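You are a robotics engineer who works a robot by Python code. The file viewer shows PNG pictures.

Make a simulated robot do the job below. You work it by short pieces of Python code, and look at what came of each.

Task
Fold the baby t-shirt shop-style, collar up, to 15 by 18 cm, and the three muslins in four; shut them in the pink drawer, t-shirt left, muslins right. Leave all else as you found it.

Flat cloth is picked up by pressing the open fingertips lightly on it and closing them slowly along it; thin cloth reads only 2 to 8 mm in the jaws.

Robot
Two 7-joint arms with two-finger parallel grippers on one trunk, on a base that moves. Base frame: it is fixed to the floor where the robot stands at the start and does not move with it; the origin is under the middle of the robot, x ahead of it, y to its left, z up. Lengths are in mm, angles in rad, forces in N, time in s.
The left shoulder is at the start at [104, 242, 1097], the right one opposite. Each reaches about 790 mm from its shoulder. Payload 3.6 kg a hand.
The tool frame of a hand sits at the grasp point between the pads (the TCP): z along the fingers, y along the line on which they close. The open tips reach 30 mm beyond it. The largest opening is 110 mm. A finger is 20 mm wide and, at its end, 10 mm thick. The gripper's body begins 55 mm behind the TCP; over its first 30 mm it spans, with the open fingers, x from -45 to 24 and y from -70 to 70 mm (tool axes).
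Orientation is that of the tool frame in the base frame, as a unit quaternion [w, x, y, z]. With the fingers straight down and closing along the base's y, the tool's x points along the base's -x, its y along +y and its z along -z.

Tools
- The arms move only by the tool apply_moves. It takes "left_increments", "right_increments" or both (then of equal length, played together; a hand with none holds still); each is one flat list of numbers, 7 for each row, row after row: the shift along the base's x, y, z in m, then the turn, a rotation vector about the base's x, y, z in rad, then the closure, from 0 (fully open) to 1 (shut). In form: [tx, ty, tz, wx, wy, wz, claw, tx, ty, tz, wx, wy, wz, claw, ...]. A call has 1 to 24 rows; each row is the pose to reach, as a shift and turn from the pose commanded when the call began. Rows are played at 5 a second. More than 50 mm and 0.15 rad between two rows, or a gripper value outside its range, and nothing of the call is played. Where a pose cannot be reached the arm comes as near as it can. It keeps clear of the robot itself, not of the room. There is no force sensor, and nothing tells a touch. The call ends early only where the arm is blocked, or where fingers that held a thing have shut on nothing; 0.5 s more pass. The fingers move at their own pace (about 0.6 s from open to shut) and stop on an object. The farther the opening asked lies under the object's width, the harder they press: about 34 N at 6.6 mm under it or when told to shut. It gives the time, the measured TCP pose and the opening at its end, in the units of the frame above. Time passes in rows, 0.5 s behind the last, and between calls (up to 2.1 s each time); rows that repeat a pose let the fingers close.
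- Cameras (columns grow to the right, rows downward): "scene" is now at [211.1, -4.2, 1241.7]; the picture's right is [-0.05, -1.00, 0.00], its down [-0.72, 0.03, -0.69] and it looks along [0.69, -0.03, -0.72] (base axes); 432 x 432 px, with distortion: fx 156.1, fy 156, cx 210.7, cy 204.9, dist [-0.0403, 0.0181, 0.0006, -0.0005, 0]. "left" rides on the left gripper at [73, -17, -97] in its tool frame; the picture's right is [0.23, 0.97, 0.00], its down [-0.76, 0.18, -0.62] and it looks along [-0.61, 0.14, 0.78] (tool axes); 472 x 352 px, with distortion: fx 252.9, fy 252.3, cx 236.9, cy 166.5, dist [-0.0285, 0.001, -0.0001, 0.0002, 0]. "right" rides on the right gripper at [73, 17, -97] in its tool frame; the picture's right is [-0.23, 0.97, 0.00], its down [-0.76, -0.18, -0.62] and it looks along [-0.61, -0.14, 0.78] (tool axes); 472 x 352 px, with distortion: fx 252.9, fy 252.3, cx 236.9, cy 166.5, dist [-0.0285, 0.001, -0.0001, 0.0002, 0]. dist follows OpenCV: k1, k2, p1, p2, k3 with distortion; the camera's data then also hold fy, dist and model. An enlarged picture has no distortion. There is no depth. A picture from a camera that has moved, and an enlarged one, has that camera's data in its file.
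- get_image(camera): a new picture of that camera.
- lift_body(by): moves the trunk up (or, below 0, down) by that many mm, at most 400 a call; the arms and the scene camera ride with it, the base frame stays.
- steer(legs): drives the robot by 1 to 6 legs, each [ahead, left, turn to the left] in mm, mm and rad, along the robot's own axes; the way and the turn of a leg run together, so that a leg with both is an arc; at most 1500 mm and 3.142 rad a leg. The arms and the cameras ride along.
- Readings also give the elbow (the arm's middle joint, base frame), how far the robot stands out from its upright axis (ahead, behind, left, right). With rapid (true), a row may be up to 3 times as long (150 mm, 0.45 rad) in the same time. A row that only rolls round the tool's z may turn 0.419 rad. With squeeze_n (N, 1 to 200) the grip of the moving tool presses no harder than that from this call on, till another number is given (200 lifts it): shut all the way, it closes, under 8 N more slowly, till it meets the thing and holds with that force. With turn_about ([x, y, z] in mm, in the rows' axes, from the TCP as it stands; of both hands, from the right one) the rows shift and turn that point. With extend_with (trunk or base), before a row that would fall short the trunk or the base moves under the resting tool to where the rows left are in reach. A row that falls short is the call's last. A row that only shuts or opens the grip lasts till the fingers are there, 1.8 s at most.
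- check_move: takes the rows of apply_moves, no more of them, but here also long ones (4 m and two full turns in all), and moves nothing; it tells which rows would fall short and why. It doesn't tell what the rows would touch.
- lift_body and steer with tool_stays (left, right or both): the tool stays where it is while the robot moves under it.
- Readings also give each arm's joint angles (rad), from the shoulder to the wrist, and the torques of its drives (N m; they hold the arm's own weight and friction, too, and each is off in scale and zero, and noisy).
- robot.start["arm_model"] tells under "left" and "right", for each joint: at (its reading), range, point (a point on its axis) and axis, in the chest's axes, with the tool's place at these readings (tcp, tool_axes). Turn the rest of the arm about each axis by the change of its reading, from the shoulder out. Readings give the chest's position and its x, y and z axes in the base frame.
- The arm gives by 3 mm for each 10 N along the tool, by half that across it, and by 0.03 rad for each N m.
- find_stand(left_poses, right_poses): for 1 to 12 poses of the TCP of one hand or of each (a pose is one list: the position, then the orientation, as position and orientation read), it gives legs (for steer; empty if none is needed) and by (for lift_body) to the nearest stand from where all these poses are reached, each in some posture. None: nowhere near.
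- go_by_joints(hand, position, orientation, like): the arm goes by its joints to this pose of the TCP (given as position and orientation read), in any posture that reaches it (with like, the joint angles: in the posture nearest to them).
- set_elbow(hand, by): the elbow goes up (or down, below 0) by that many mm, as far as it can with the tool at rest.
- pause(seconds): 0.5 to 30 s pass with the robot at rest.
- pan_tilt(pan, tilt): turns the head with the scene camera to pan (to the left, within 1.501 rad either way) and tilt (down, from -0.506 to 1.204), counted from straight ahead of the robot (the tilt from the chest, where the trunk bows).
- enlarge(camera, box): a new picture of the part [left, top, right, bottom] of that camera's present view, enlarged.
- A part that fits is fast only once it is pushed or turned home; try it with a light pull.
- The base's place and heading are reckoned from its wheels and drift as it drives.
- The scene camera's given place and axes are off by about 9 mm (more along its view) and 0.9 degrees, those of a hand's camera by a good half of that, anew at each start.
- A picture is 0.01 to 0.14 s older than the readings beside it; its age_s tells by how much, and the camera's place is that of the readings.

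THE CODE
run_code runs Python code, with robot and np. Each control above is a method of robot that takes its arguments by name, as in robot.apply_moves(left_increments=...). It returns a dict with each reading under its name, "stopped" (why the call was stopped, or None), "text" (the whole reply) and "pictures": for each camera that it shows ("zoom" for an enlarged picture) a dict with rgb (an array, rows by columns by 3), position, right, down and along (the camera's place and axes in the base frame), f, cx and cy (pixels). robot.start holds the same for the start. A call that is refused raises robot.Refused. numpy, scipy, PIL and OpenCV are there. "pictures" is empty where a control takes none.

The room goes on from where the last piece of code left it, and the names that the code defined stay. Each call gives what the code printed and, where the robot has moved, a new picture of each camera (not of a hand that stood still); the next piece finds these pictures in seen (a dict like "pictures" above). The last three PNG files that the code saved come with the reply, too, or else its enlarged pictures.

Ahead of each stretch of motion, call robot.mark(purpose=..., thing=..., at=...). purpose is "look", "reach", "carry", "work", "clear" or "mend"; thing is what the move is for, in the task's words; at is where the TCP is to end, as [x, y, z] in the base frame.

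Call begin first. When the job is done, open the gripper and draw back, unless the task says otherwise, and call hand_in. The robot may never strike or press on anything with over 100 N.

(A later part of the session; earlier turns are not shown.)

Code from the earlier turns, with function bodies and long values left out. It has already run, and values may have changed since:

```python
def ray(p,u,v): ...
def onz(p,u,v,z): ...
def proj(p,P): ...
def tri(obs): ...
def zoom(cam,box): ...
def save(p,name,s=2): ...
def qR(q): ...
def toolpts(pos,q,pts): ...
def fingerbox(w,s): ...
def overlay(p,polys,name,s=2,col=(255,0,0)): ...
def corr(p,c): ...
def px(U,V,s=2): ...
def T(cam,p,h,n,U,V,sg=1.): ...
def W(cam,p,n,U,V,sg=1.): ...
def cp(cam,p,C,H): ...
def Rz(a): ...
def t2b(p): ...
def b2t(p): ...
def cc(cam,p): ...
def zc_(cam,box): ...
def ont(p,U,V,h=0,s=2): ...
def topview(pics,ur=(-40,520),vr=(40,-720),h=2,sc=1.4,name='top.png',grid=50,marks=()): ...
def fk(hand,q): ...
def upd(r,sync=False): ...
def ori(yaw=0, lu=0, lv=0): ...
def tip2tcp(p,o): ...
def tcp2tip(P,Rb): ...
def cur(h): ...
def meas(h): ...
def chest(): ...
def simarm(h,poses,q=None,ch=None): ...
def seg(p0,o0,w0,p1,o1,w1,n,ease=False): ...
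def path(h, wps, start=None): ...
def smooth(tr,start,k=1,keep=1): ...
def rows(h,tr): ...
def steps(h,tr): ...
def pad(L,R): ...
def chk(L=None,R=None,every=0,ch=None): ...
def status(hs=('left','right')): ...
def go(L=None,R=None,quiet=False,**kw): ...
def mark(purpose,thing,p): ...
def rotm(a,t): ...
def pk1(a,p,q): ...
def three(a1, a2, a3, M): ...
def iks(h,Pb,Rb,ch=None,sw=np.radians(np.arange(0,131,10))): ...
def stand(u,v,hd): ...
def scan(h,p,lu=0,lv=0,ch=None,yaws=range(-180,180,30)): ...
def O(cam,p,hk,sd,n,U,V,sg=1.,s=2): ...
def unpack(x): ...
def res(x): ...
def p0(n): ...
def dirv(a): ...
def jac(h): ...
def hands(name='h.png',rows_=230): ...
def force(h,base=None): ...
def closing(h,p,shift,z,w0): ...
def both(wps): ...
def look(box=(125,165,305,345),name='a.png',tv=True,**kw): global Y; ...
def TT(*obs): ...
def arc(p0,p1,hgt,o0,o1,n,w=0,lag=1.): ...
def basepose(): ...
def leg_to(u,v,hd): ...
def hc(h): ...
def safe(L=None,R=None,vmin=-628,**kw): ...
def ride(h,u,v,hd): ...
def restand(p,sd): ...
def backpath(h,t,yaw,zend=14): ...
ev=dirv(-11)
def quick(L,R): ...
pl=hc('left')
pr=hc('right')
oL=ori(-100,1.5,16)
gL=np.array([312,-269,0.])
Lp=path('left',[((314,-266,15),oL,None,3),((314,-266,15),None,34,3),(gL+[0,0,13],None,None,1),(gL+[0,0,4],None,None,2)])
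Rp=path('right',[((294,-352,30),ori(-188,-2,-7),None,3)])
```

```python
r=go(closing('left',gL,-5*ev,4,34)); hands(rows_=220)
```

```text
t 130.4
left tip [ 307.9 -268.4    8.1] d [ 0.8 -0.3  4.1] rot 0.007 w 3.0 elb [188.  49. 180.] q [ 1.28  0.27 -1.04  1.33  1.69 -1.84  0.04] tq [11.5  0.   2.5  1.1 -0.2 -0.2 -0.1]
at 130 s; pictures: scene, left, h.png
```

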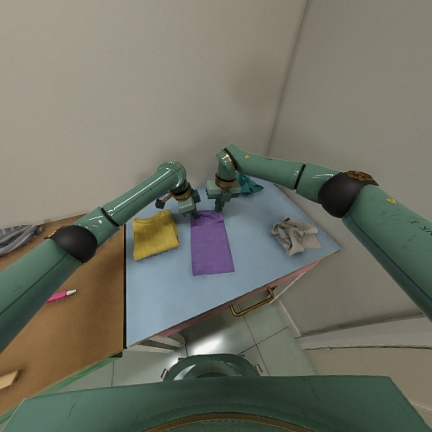

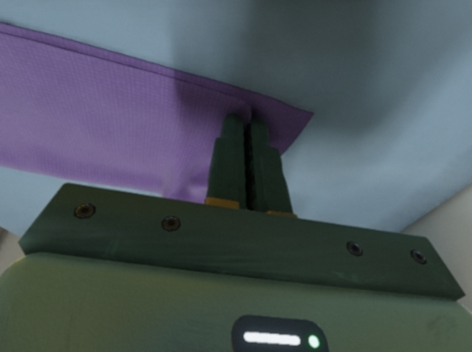

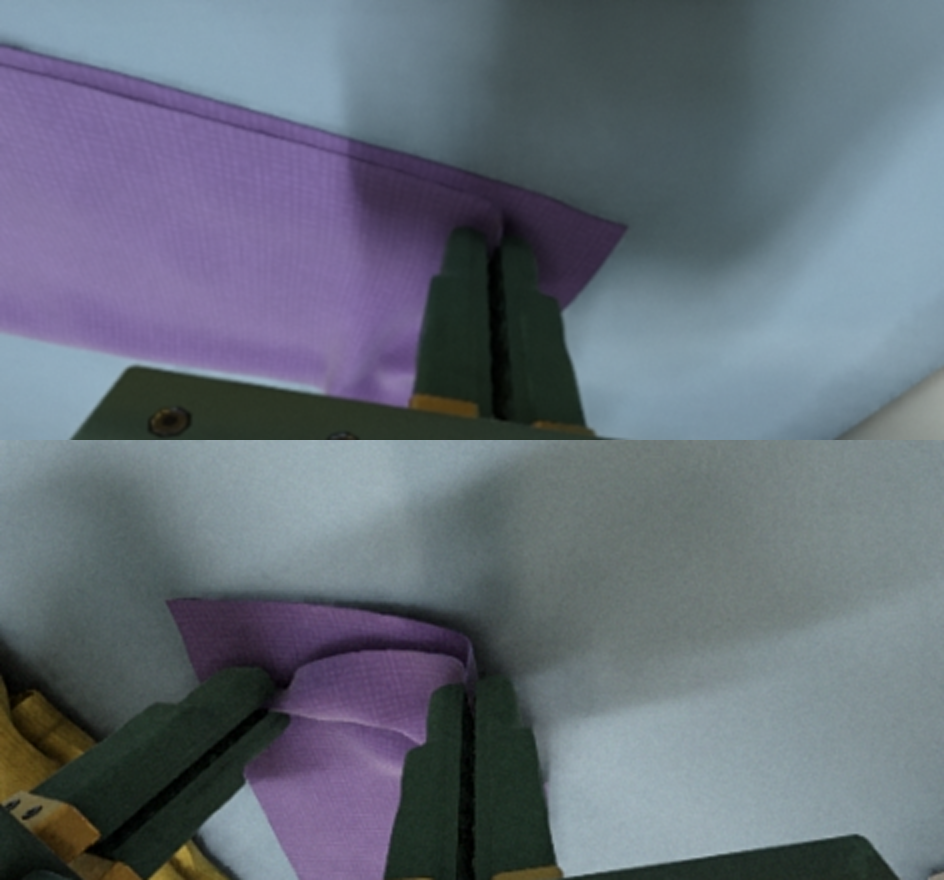

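```python
p=cur('left')[0]
Lp=path('left',[((310,-268,13),None,None,1),((314,-268,14),None,30,3),((322,-255,50),ori(-100,0,20),40,3),((325,-250,60),None,None,3)])
Rp=path('right',[(None,None,None,5),((275,-340,82),ori(-188,-4,-15),None,5)])
print(quick(Lp,Rp)); r=safe(Lp,Rp); hands(rows_=240); look(box=(175,180,255,260),tv=False)
```

```text
('every row is in reach', (np.float64(-546.0), array([ 1.7 ,  0.35, -1.49,  1.33, -2.  ,  1.65,  0.27])))
t 132.9
left tip [ 325.6 -249.5   59.8] d [ 0.6  0.5 -0.2] rot 0.003 w 39.6 elb [197.  75. 194.] q [ 1.31  0.35 -0.96  1.44  1.76 -1.89  0.06] tq [15.7  0.1  6.2  2.9  0.   0.3 -0. ]
right tip [ 274.7 -339.9   82.2] d [-0.3  0.1  0.2] rot 0.008 w 1.9 elb [  12. -547.  293.] q [ 1.7   0.35 -1.5   1.33 -2.    1.65  0.28] tq [18.6 -0.1  4.2  0.6  0.3 -0.   0.1]
at 133 s; pictures: scene, right, left, h.png, a.png
```

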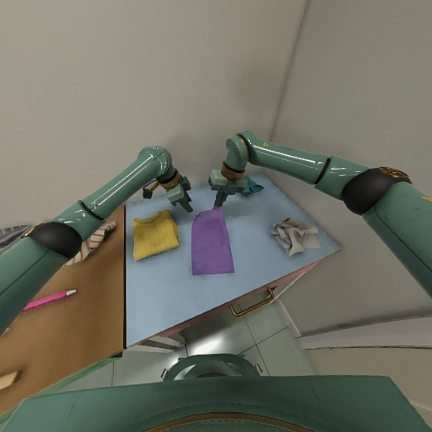

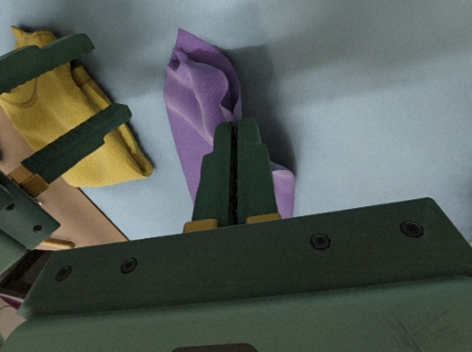

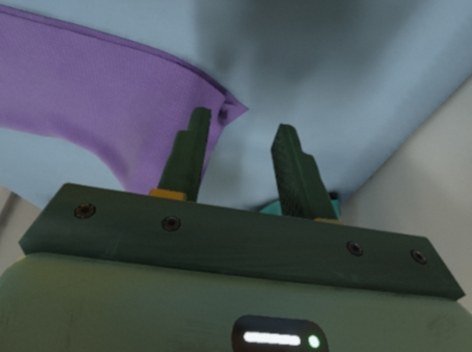

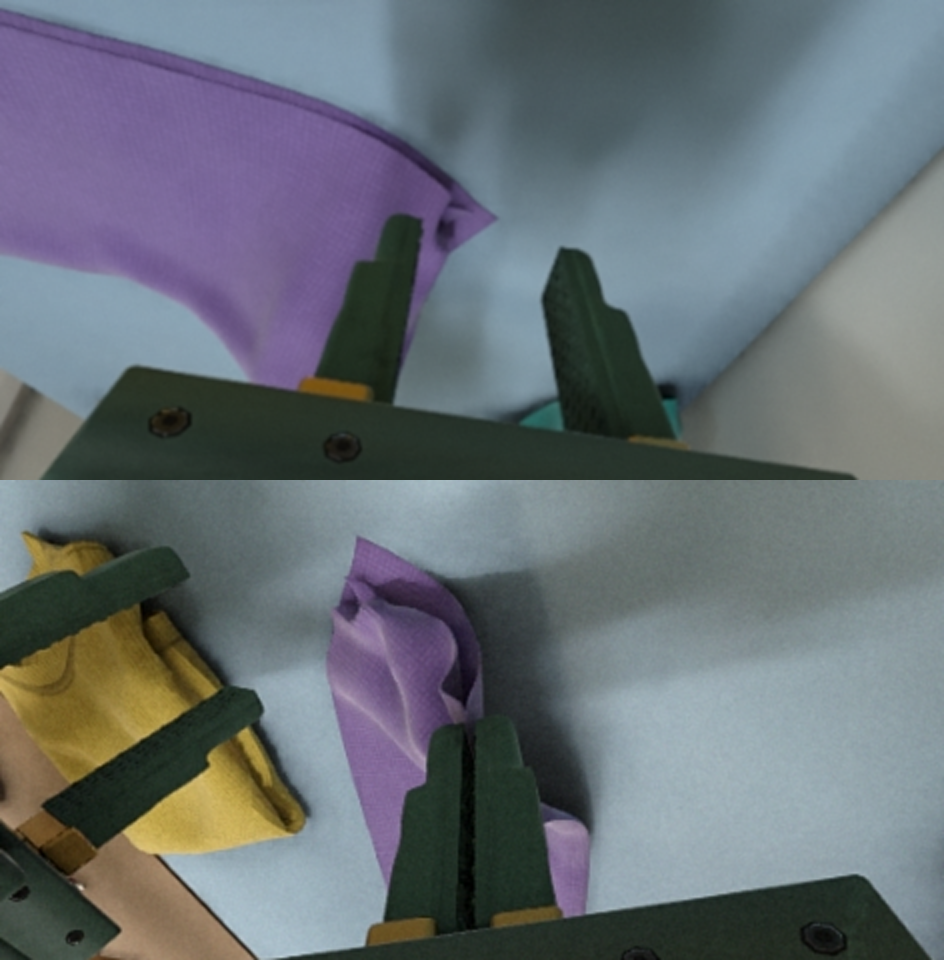

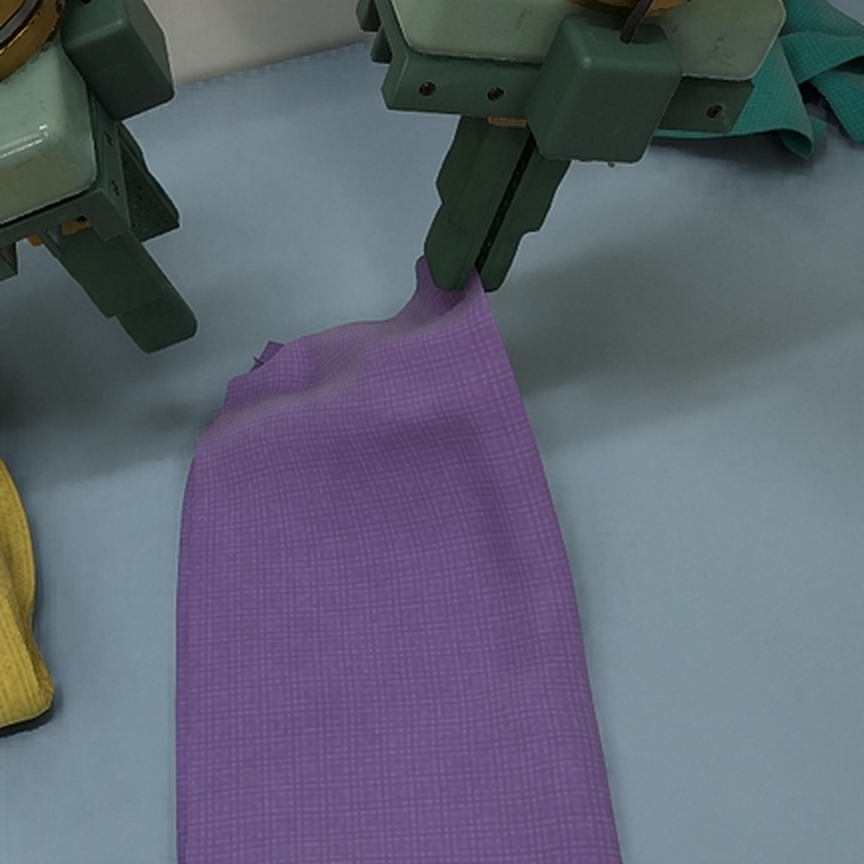

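```python
pl=hc('left');pr=hc('right')
yl=zc_('left',[170,60,290,150]); save(yl,'a.png'); yr=zc_('right',[130,20,270,125]); save(yr,'b.png')
print('C',TT((pl,498,218),(pr,358,537-480),(Y,271,341)))
print('B?',TT((pl,450,189),(pr,333,612-480),(Y,229,381)))
print('Btip',TT((pl,474,209),(pr,350,579-480),(Y,252,358)))
```

```text
C (array([ 335.8, -289.9,    0.7]), [0.6, 0.4, 0.6])
B? (array([ 315. , -267.5,    8.6]), [0.4, 1.0, 1.2])
Btip (array([ 324.5, -280. ,    5.9]), [0.2, 1.8, 1.8])
at 133 s; pictures: a.png, b.png
```

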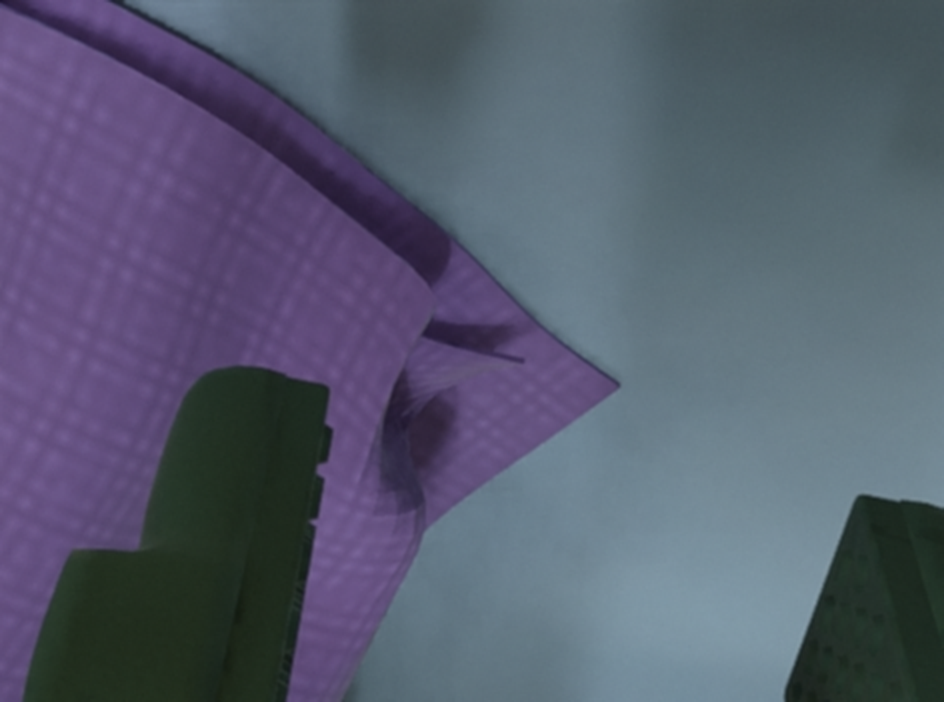

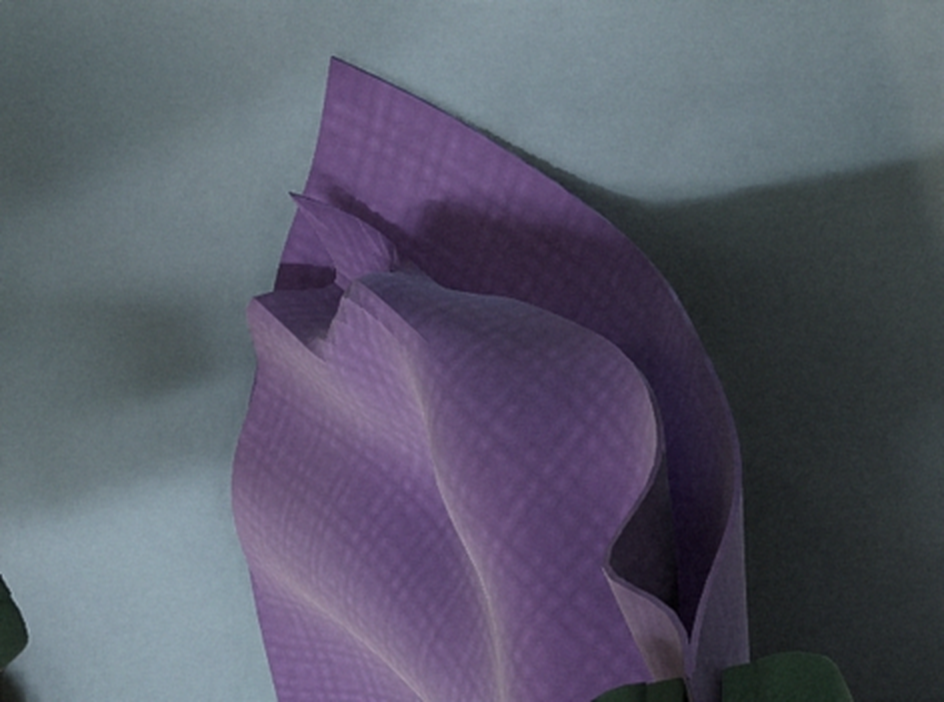

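```python
def poly(pts,n=40):
    pts=np.array(pts,float); return np.vstack([np.linspace(a,b,n,endpoint=False) for a,b in zip(pts,pts[1:])]+[pts[-1:]])
def match(p1,pts1,p2,pts2):
    P2=poly(pts2); R2=[ray(p2,*px(U,V)) for U,V in P2]
    for U,V in pts1:
        o,d=ray(p1,*px(U,V)); ds=[abs((o2-o)@np.cross(d,d2))/np.linalg.norm(np.cross(d,d2)) for o2,d2 in R2]; i=int(np.argmin(ds))
        print((U,V),P2[i].round(),TT((p1,U,V),(p2,*P2[i])))
yl2=zc_('left',[150,80,290,200]); save(yl2,'a.png')
match(yr,[(332,58),(400,86),(470,125),(540,170),(600,215),(660,272),(705,345),(738,440)],pl,[(498,218),(470,238),(450,251),(437,275),(420,320),(400,375)])
for U,V in [(470,125),(540,170),(600,215),(660,272),(705,345),(738,440)]: print([ont(yr,U,V,h).tolist() for h in (1,10,30)])
```

```text
(332, 58) [498. 218.] (array([ 335.6, -289.9,    0.4]), [0.5, 0.5])
(400, 86) [487. 226.] (array([ 330.6, -296.3,   -0.7]), [0.1, 0.1])
(470, 125) [471. 238.] (array([ 323.9, -303.3,    0.1]), [0.1, 0.1])
(540, 170) [455. 248.] (array([ 316.8, -310. ,    0.7]), [0.0, 0.0])
(600, 215) [441. 267.] (array([ 310.6, -317.6,    6.4]), [0.0, 0.0])
(660, 272) [428. 299.] (array([ 304.7, -327. ,   18. ]), [0.0, 0.0])
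(705, 345) [415. 334.] (array([ 299.3, -335.1,   32.9]), [0.0, 0.0])
(738, 440) [402. 371.] (array([ 293.8, -341.6,   49.4]), [0.0, 0.0])
[[324.0, -303.7, 1.0], [324.8, -308.2, 10.0], [326.4, -318.2, 30.0]]
[[316.7, -310.0, 1.0], [317.8, -314.2, 10.0], [320.2, -323.6, 30.0]]
[[309.7, -315.2, 1.0], [311.1, -319.2, 10.0], [314.2, -328.0, 30.0]]
[[301.3, -319.9, 1.0], [303.1, -323.7, 10.0], [307.0, -332.0, 30.0]]
[[291.4, -322.1, 1.0], [293.7, -325.7, 10.0], [298.6, -333.9, 30.0]]
[[278.8, -321.7, 1.0], [281.6, -325.4, 10.0], [287.8, -333.6, 30.0]]
at 133 s; pictures: a.png
```

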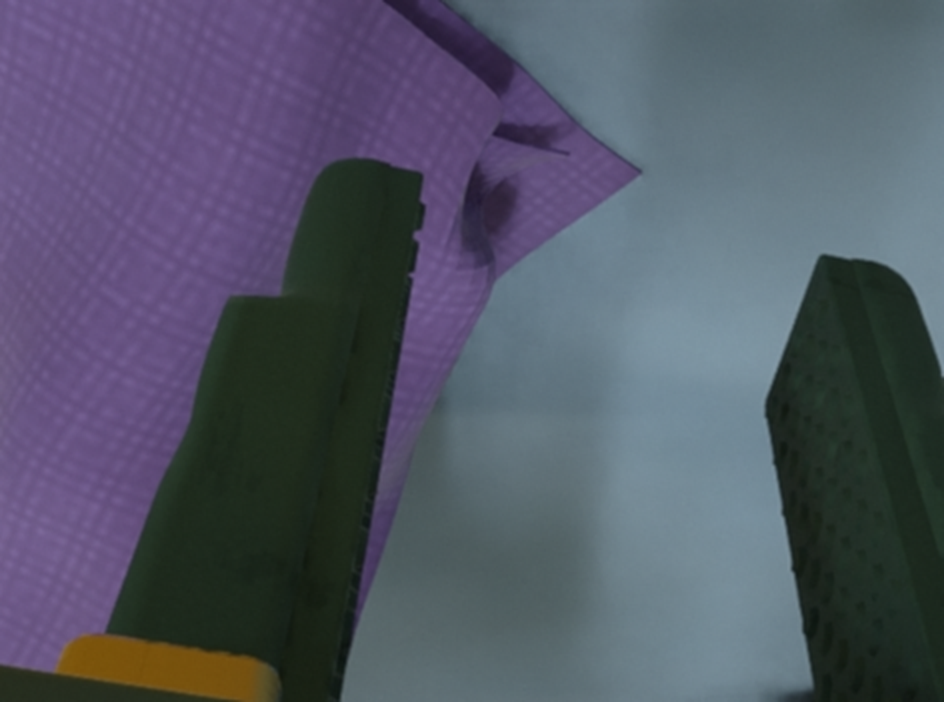

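```python
oL=ori(-140,19,16); gL=np.array([303,-308,0.]); axL=-oL.apply([0,0,1])
Lp=path('left',[(gL+[0,0,8]+45*axL,oL,36,7),(gL+[0,0,8],None,None,4,'e')])
print(quick(Lp,None)); mark('mend','purple muslin',gL+[0,0,8])
r=safe(Lp); hands(rows_=240)
```

```text
('every row is in reach', None)
t 135.5
left tip [ 303.5 -307.5    9.4] d [0.5 0.5 1.4] rot 0.003 w 36.6 elb [179. -35. 209.] q [ 1.38 -0.   -0.91  0.74  1.89 -1.99 -0.86] tq [15.9 -1.1  3.1  2.3 -0.2  0.1 -0.1]
at 136 s; pictures: scene, left, h.png
```

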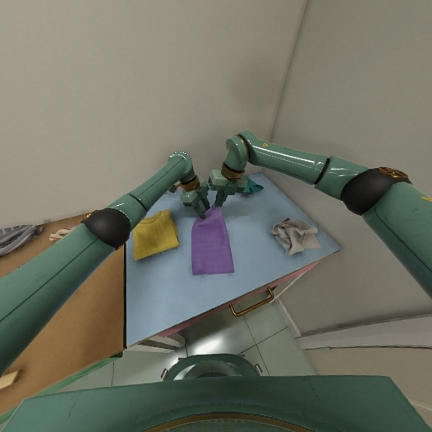

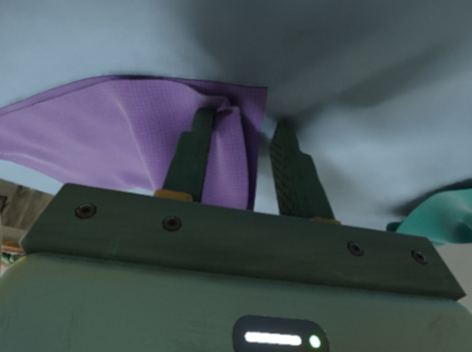

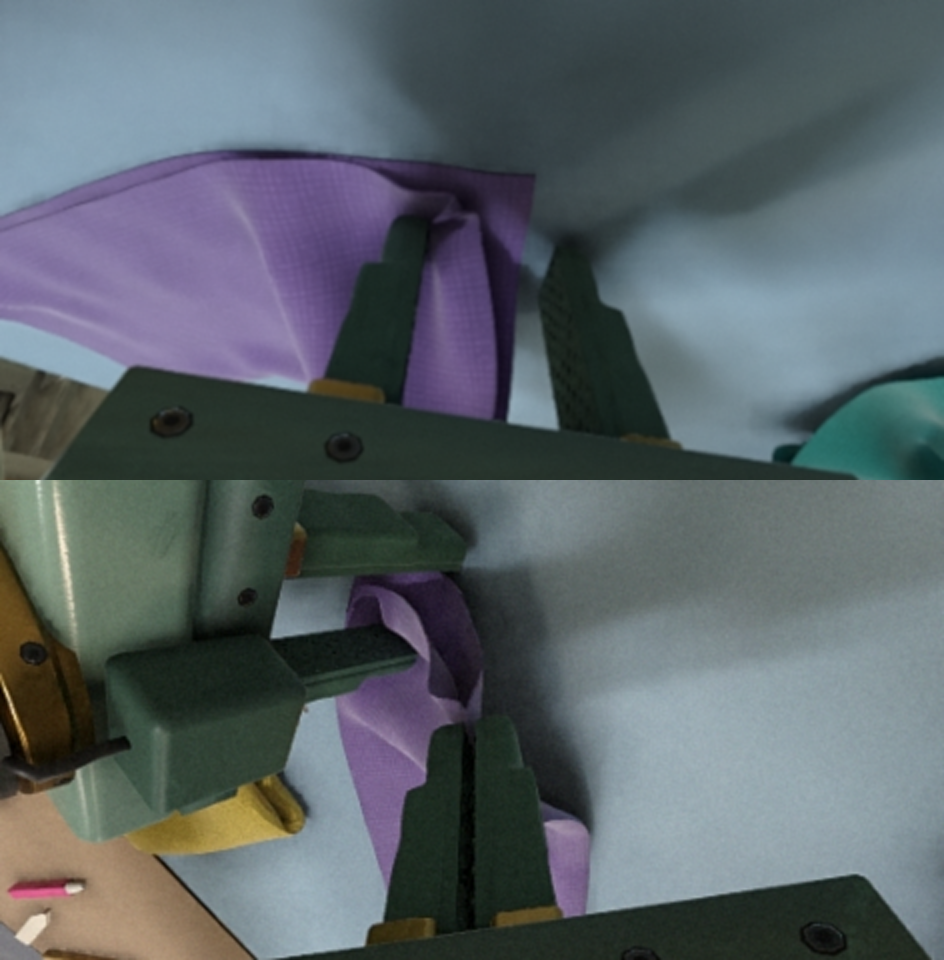

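```python
r=go(closing('left',gL,-10*dirv(-50)+5*dirv(-140),7,36)); hands(rows_=240)
```

```text
t 137.4
left tip [ 293.4 -303.5    9.3] d [0.7 0.1 2.3] rot 0.003 w 9.6 elb [179. -22. 198.] q [ 1.34  0.04 -0.92  0.86  1.91 -2.   -0.79] tq [14.8 -2.   2.9  2.3 -0.1 -0.1 -0.1]
at 137 s; pictures: scene, left, h.png
```

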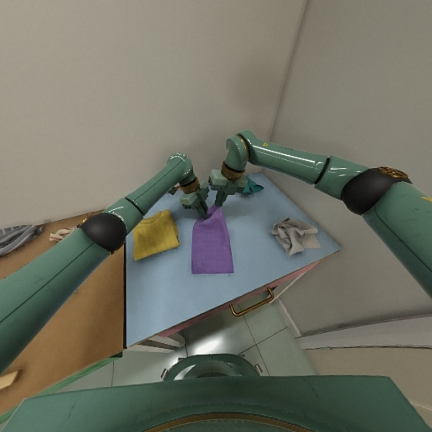

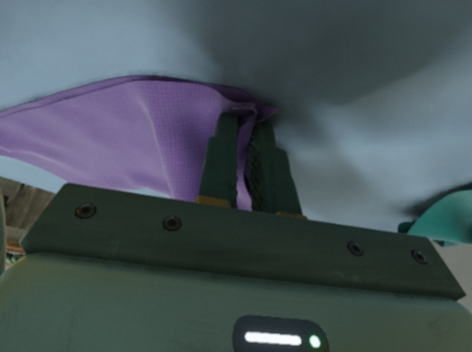

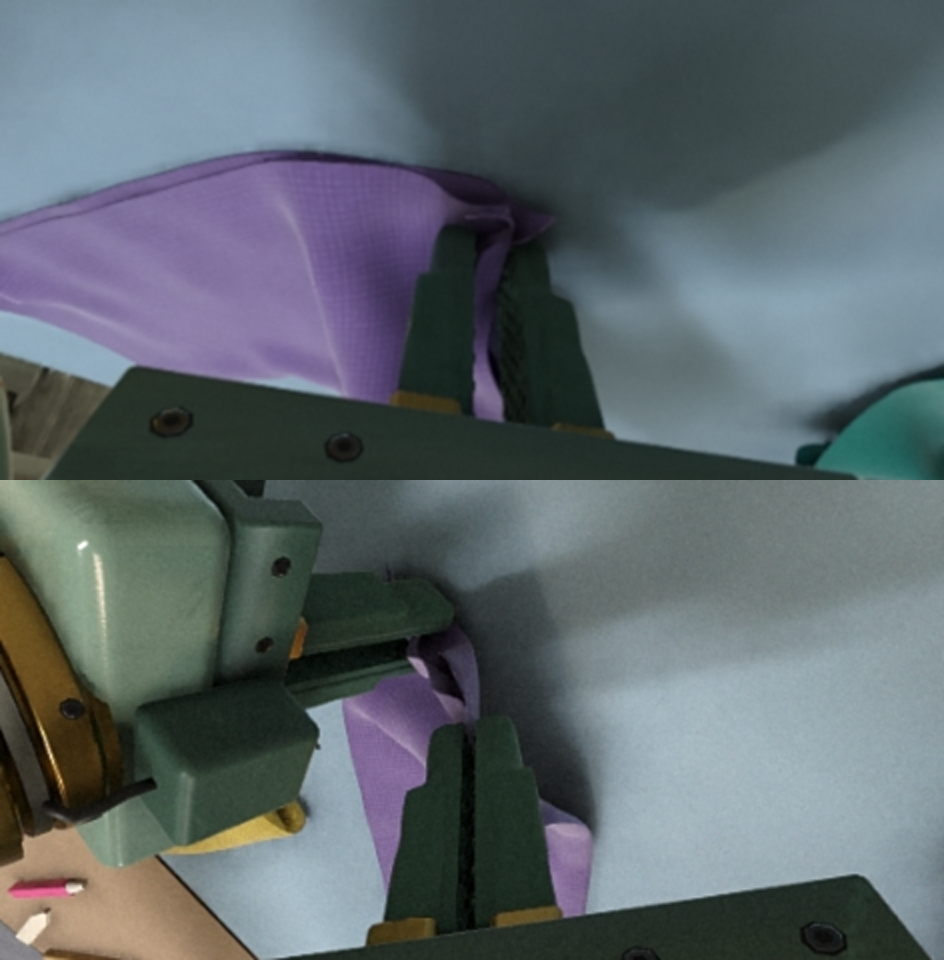

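```python
mark('work','purple muslin',(250,-262,82))
Lp=path('left',[((290,-297,30),ori(-132,14,18),None,2),((252,-262,82),ori(-102,-4,24),None,6)]); Lp=smooth(Lp,cur('left')[0])
Rp=path('right',[((238,-339,84),ori(-190,-6,-9),None,8)])
print(quick(Lp,Rp)); r=safe(Lp,Rp); hands(rows_=240); look(box=(165,180,275,290),ur=(20,380),vr=(-150,-450),sc=2.5,grid=20)
```

```text
('every row is in reach', (np.float64(-566.0), array([ 1.73,  0.42, -1.54,  1.59, -2.11,  1.66,  0.5 ])))
t 139.5
left tip [ 251.5 -261.6   82. ] d [-0.5  0.4  0. ] rot 0.001 w 9.2 elb [192.  95. 184.] q [ 1.27  0.42 -1.01  1.82  1.69 -1.87  0.32] tq [15.3 -0.7  5.9  2.1 -0.1  0.1 -0.1]
right tip [ 238.4 -338.3   84.3] d [0.4 0.7 0.3] rot 0.005 w 1.9 elb [   0. -565.  302.] q [ 1.74  0.42 -1.54  1.58 -2.11  1.67  0.5 ] tq [17.7  0.4  4.4 -0.  -0.2  0.   0.1]
at 139 s; pictures: scene, right, left, h.png, a.png, top.png
```

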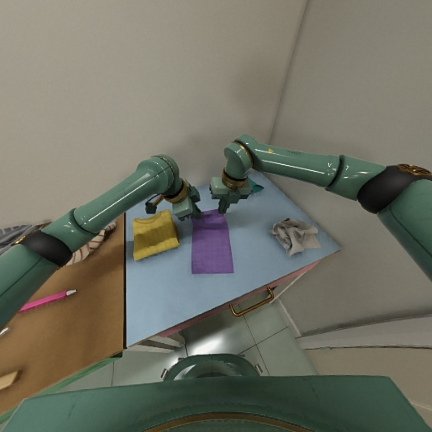

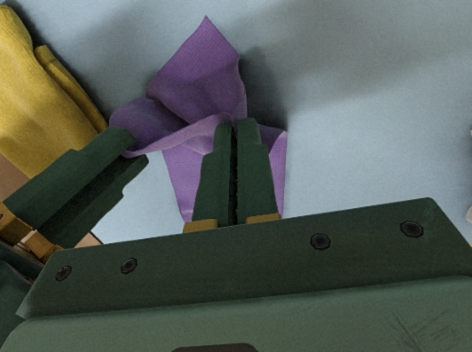

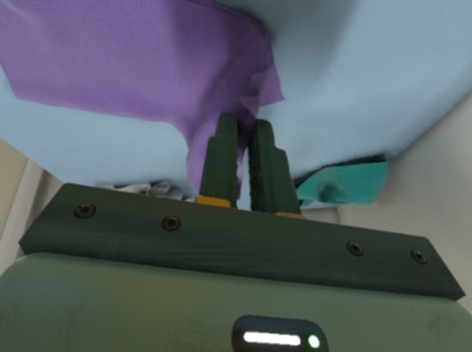

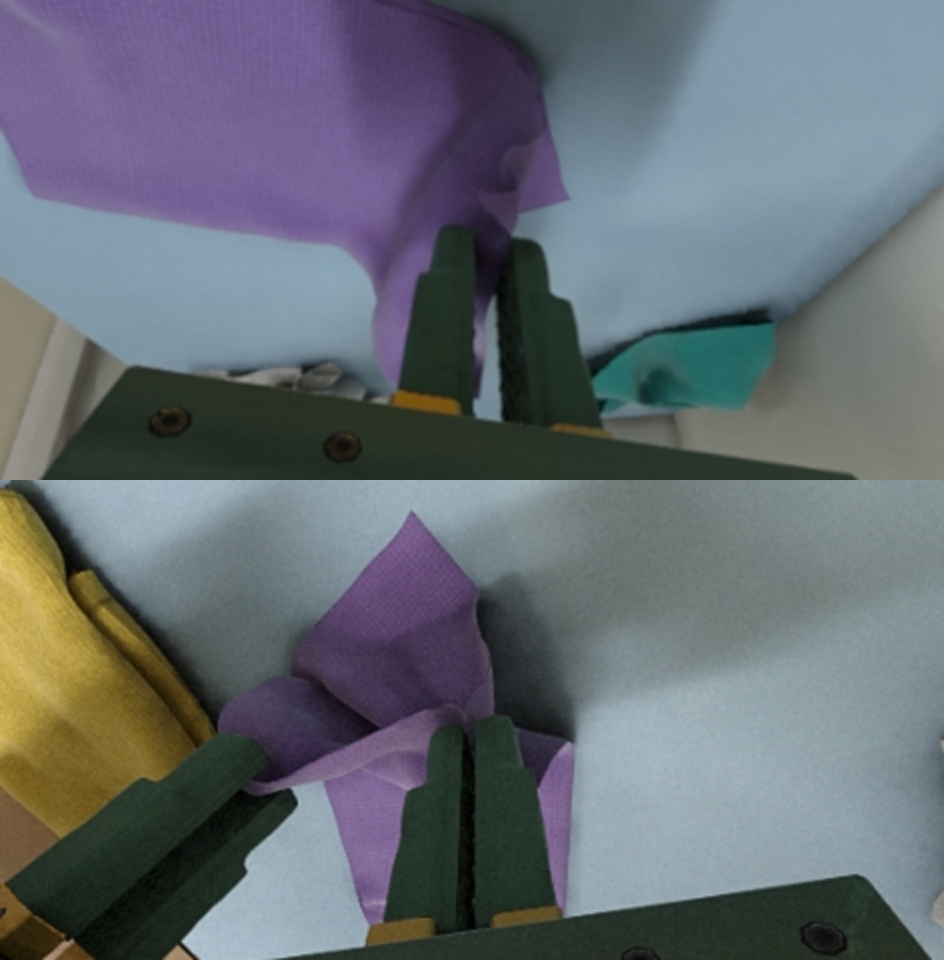

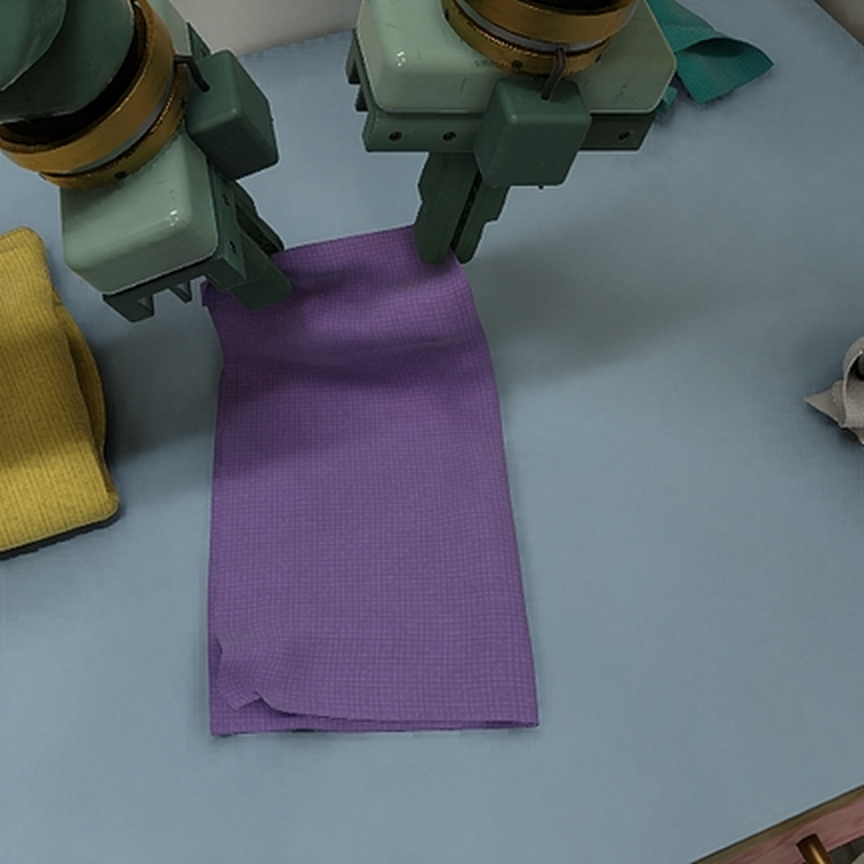

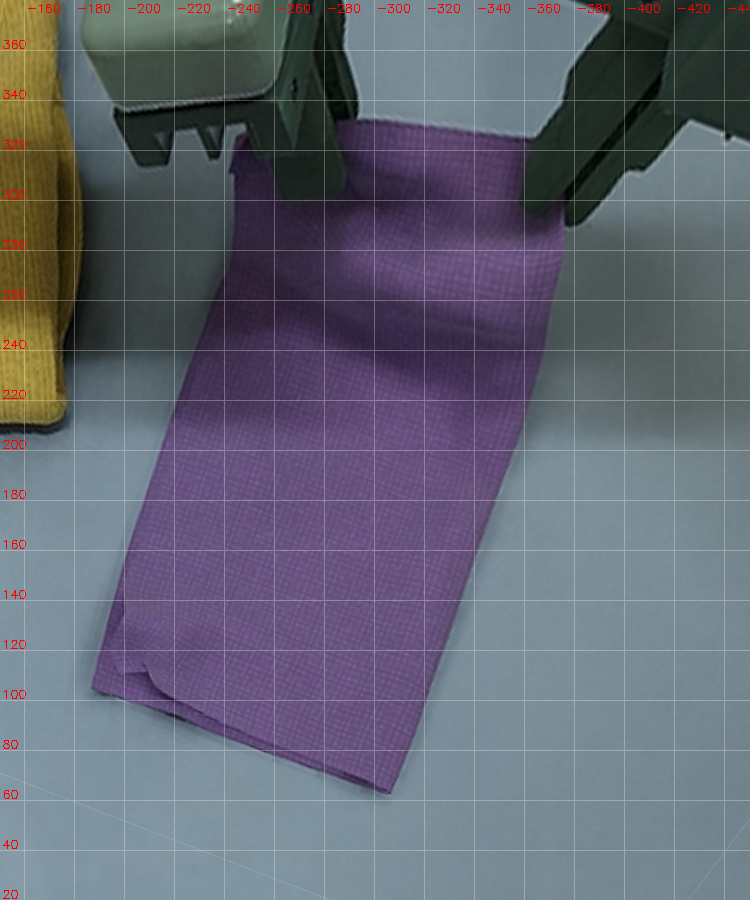

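```python
Lp=path('left',[((190,-250,92),ori(-106,-14,24),None,4),((135,-236,62),ori(-109,-22,25),None,4),((116,-230,24),ori(-109,-25,25),None,3)]); Lp=smooth(Lp,cur('left')[0],k=2)
Rp=path('right',[((168,-327,92),ori(-195,-13,-5),None,4),((110,-312,62),ori(-199,-19,-4),None,4),((90,-306,22),ori(-199,-21,-4),None,3)]); Rp=smooth(Rp,cur('right')[0],k=2)
print(quick(Lp,Rp)); mark('work','purple muslin',(116,-230,24))
r=safe(Lp,Rp); hands(rows_=240); look(box=(155,190,275,310),ur=(20,380),vr=(-150,-450),sc=2.5,grid=20)
```

```text
('every row is in reach', (np.float64(-605.0), array([ 1.58,  0.6 , -1.73,  2.37, -2.79,  1.69,  1.33])))
t 142.2
left tip [ 115.7 -230.6   23.5] d [-0.3 -0.6 -0.5] rot 0.007 w 9.6 elb [156. 106. 128.] q [ 1.08  0.42 -1.44  2.38  1.09 -2.13  0.82] tq [ 8.9  0.   5.1  2.5 -0.6 -0.2 -0.2]
right tip [  89.5 -305.4   23. ] d [-0.5  0.6  1. ] rot 0.006 w 1.9 elb [ -46. -604.  253.] q [ 1.57  0.6  -1.72  2.38 -2.79  1.7   1.32] tq [11.8  1.3  3.4  2.  -0.4  0.   0.1]
at 142 s; pictures: scene, right, left, h.png, a.png, top.png
```

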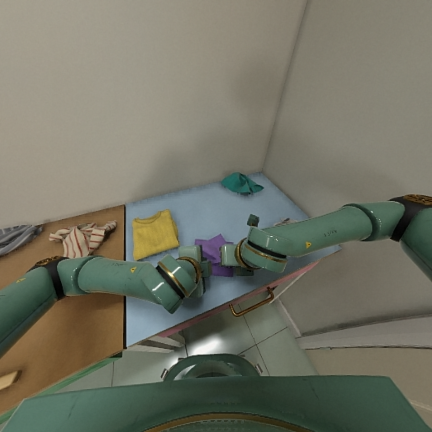

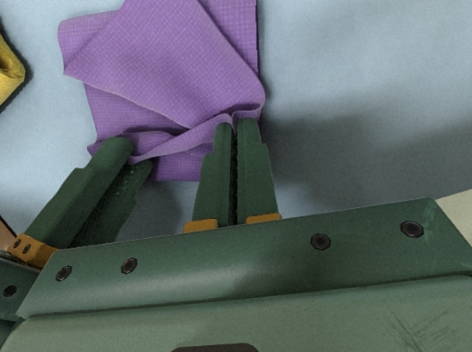

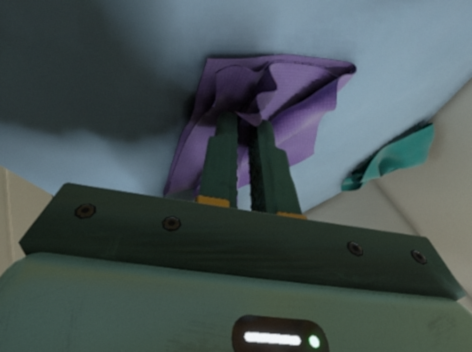

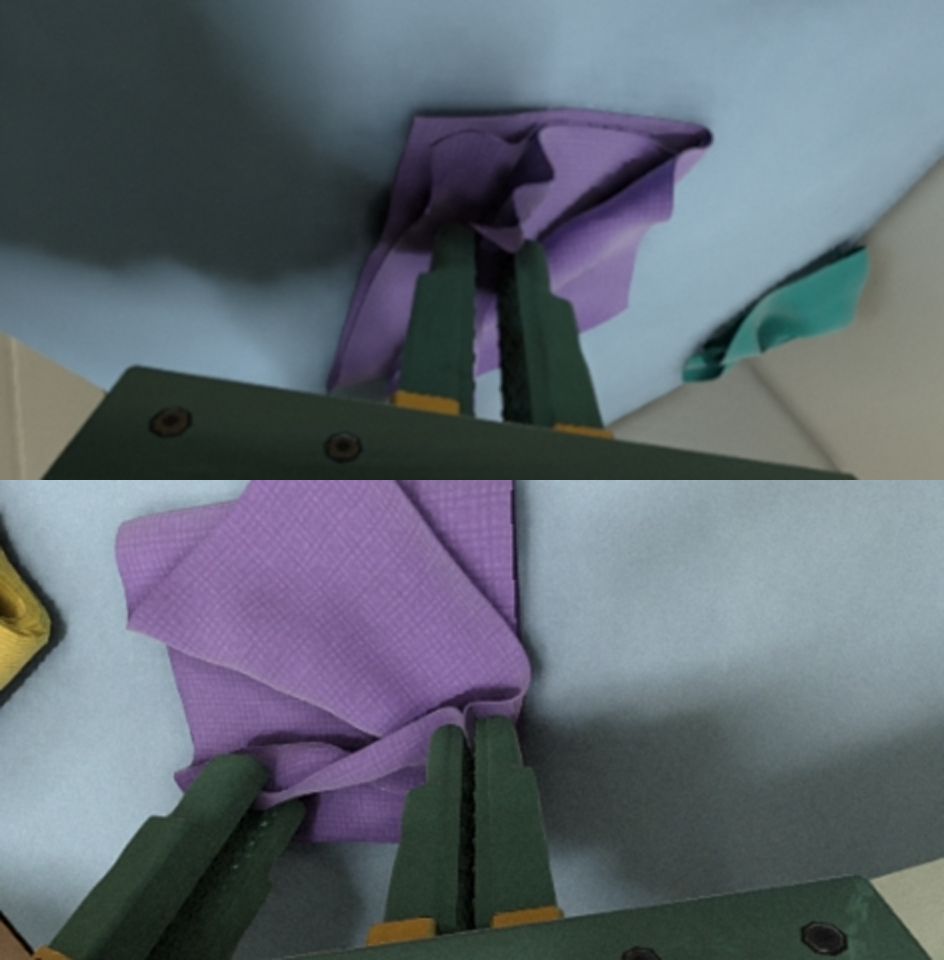

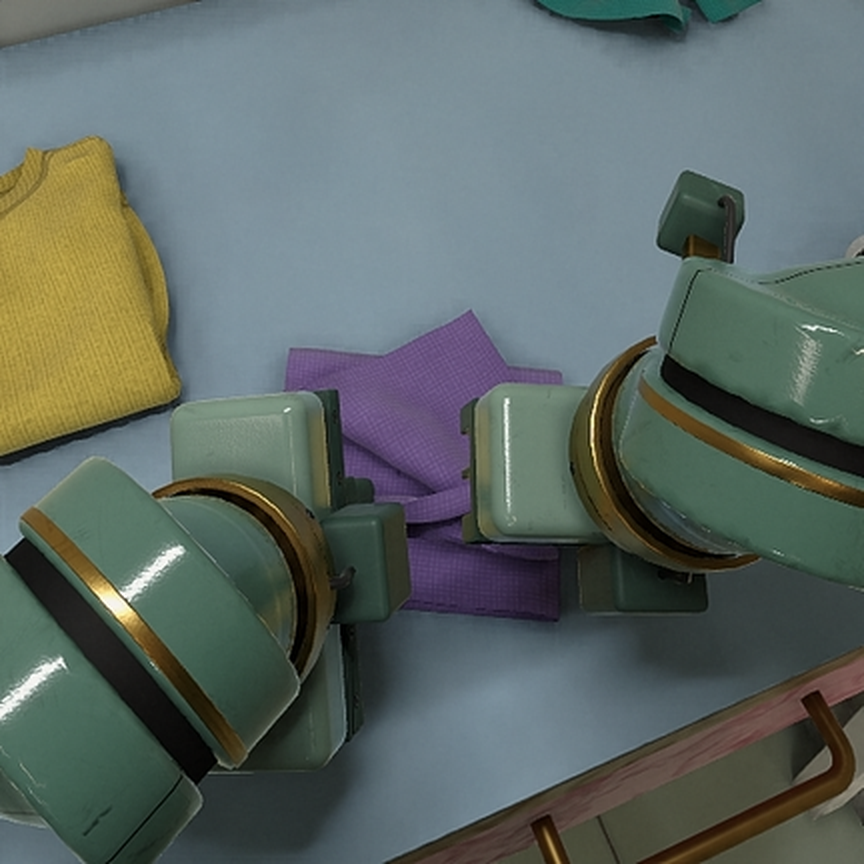

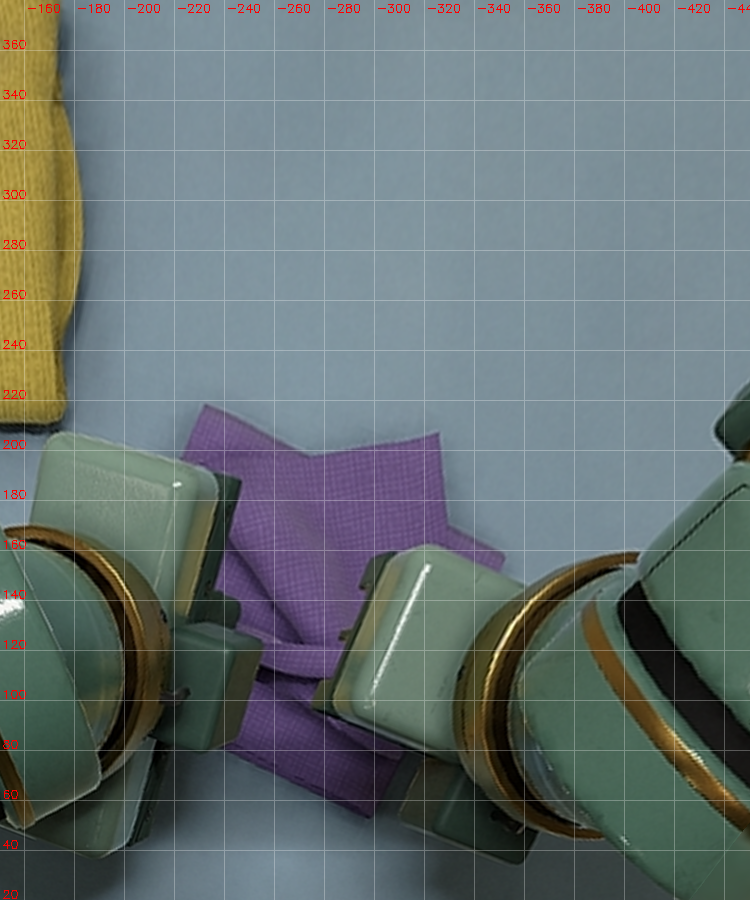

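```python
e1=dirv(-26); e2=dirv(-116)
pL=cur('left')[0]; pR=cur('right')[0]
Lp=path('left',[(pL+[0,0,1],None,24,3),(pL-20*e1+[0,0,-3],ori(-109,-15,20),None,2),(pL-48*e1+[0,0,-5],ori(-109,-6,16),None,3),(pL-48*e1+[0,20,50],None,None,3),((110,-120,110),ori(-100,0,12),30,5)])
Rp=path('right',[(pR+[0,0,1],None,26,3),(pR-10*e1+[0,0,8],ori(-199,-15,-4),None,2),(pR+[0,0,60],ori(-199,-8,-2),None,3),((230,-400,100),ori(-199,0,0),30,8)])
print(quick(Lp,Rp)); mark('clear','purple muslin',(230,-400,100))
r=safe(Lp,Rp); hands(rows_=240); look(box=(170,210,260,300),ur=(20,260),vr=(-150,-400),sc=3.4,grid=20)
```

```text
('every row is in reach', (np.float64(-604.0), array([ 1.85,  0.44, -1.63,  1.51, -2.12,  1.85,  0.48])))
t 146.8
left tip [ 110.1 -119.3  109.8] d [ 0.1  0.7 -0.2] rot 0.003 w 30.0 elb [194. 189. 238.] q [ 1.41  0.75 -1.14  2.47  2.13 -2.09  0.93] tq [10.8  0.8  4.8 -0.2 -0.1  0.1 -0.1]
right tip [ 230.3 -399.4  100.4] d [0.3 0.6 0.4] rot 0.007 w 28.9 elb [  -4. -571.  330.] q [ 1.84  0.44 -1.62  1.51 -2.13  1.86  0.48] tq [18.  -0.   4.4 -0.2 -0.1  0.   0.1]
at 147 s; pictures: scene, right, left, h.png, a.png, top.png
```

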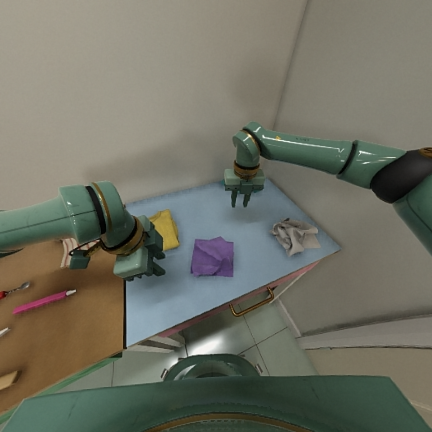

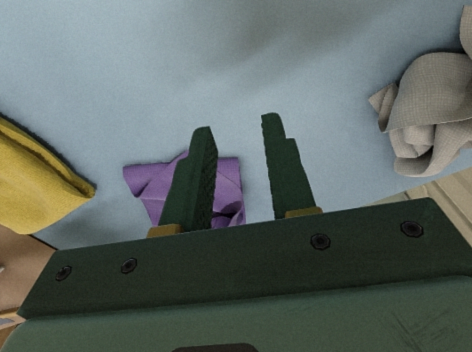

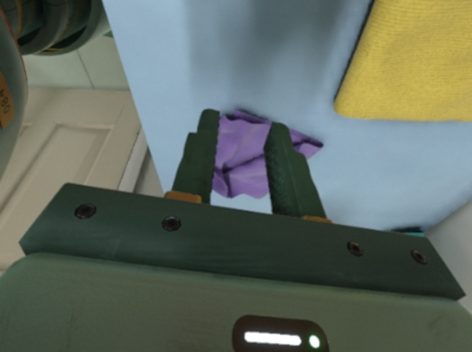

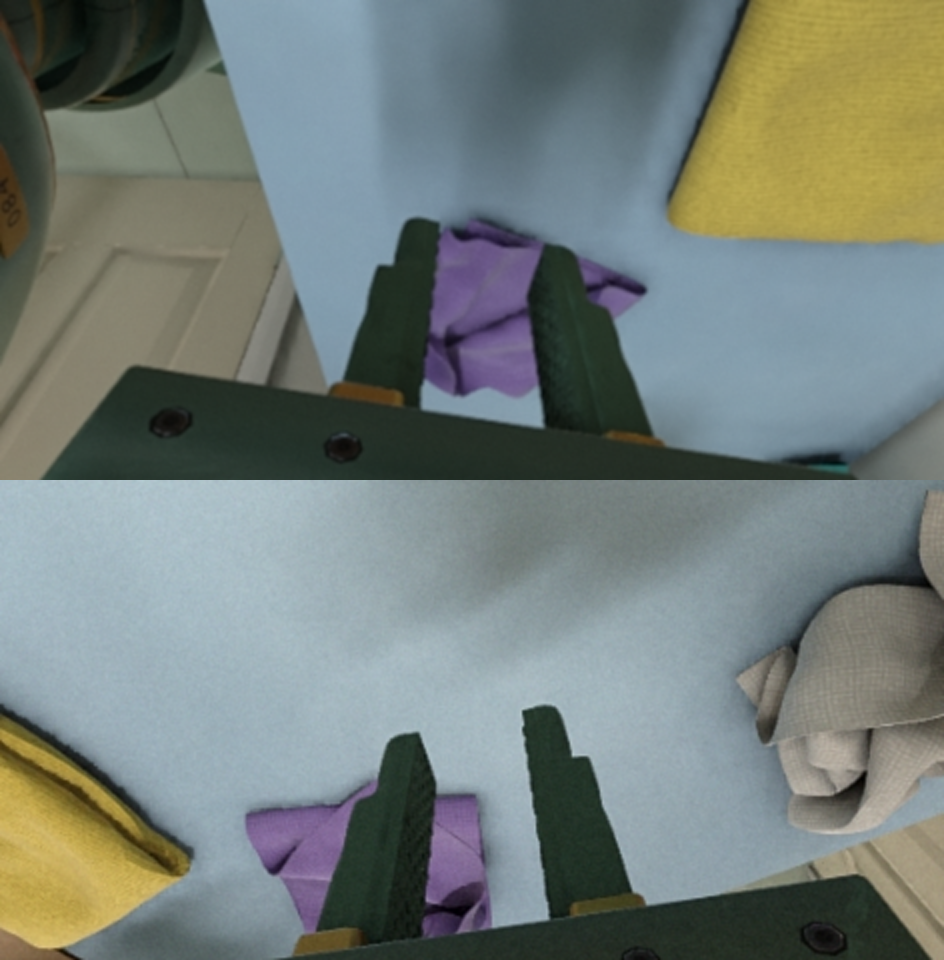

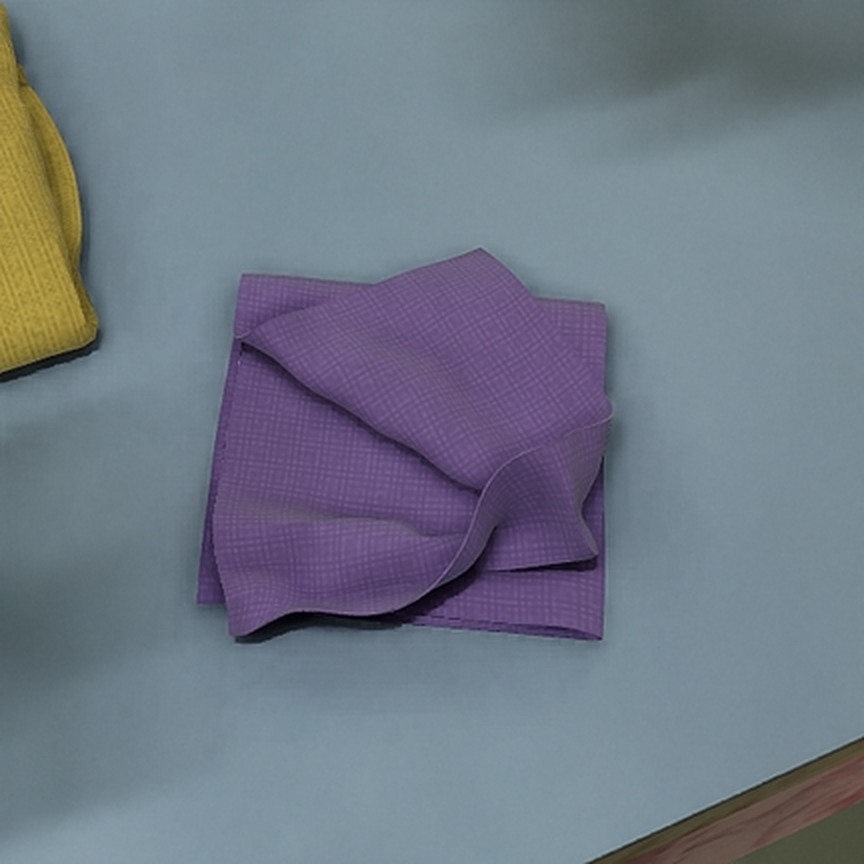

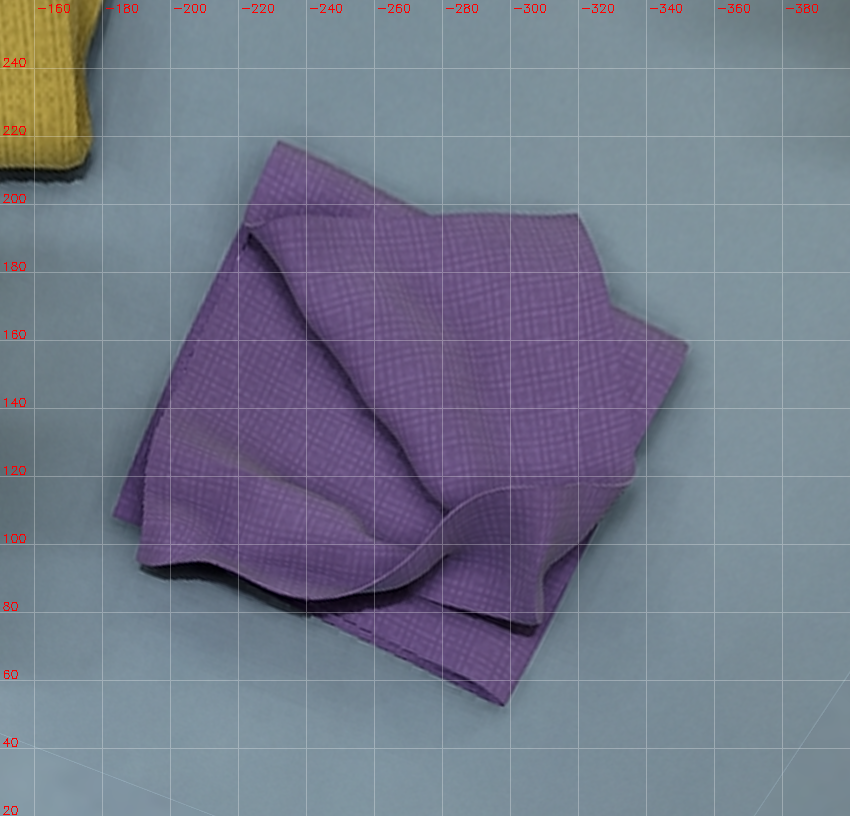

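```python
oL=ori(-206+180,0,0)
Cq=np.array([193,-317,0.])
for yw in (-26,-206):
    Lp=path('left',[(Cq+[0,12,75],ori(yw,0,0),30,14),(Cq+[0,0,50],None,None,2)]); print(yw,steps('left',Lp),quick(Lp,path('right',[((230,-480,130),ori(-199,0,5),None,10)])))
    end=path('left',[(Cq+[0,0,5],None,None,2)],start=Lp[-1])+arc(Cq+[0,0,5],(118,-198,20),55,ori(yw),ori(yw,-5,38),12)
    s=simarm('left',[tip2tcp(p,o) for p,o,w in Lp+end]); print(s[17][0],s[-1][0],s[-1][1],s[-1][3])
```

```text
-26 (np.float64(15.168442040849728), 0.09328669206565852) ('every row is in reach', (np.float64(-594.0), array([ 1.95,  0.54, -1.7 ,  1.46, -2.14,  1.92,  0.29])))
[ 1.511  0.05  -1.494  1.387  1.887 -1.918  1.824] [ 1.014  0.808 -1.277  2.404  1.108 -1.316  1.748] [140.723 222.026 159.539] 0.008940707871060717
-206 (np.float64(15.19377434285491), 0.1327351660646806) ('every row is in reach', (np.float64(-594.0), array([ 1.95,  0.54, -1.7 ,  1.46, -2.14,  1.92,  0.29])))
[ 1.006 -0.189 -0.779  1.388  1.674 -2.779 -1.117] [ 0.152 -0.13  -0.253  2.404  1.298 -2.413 -1.926] [-102.651   37.722   12.094] 0.0014980690137152944
at 147 s; pictures: scene
```

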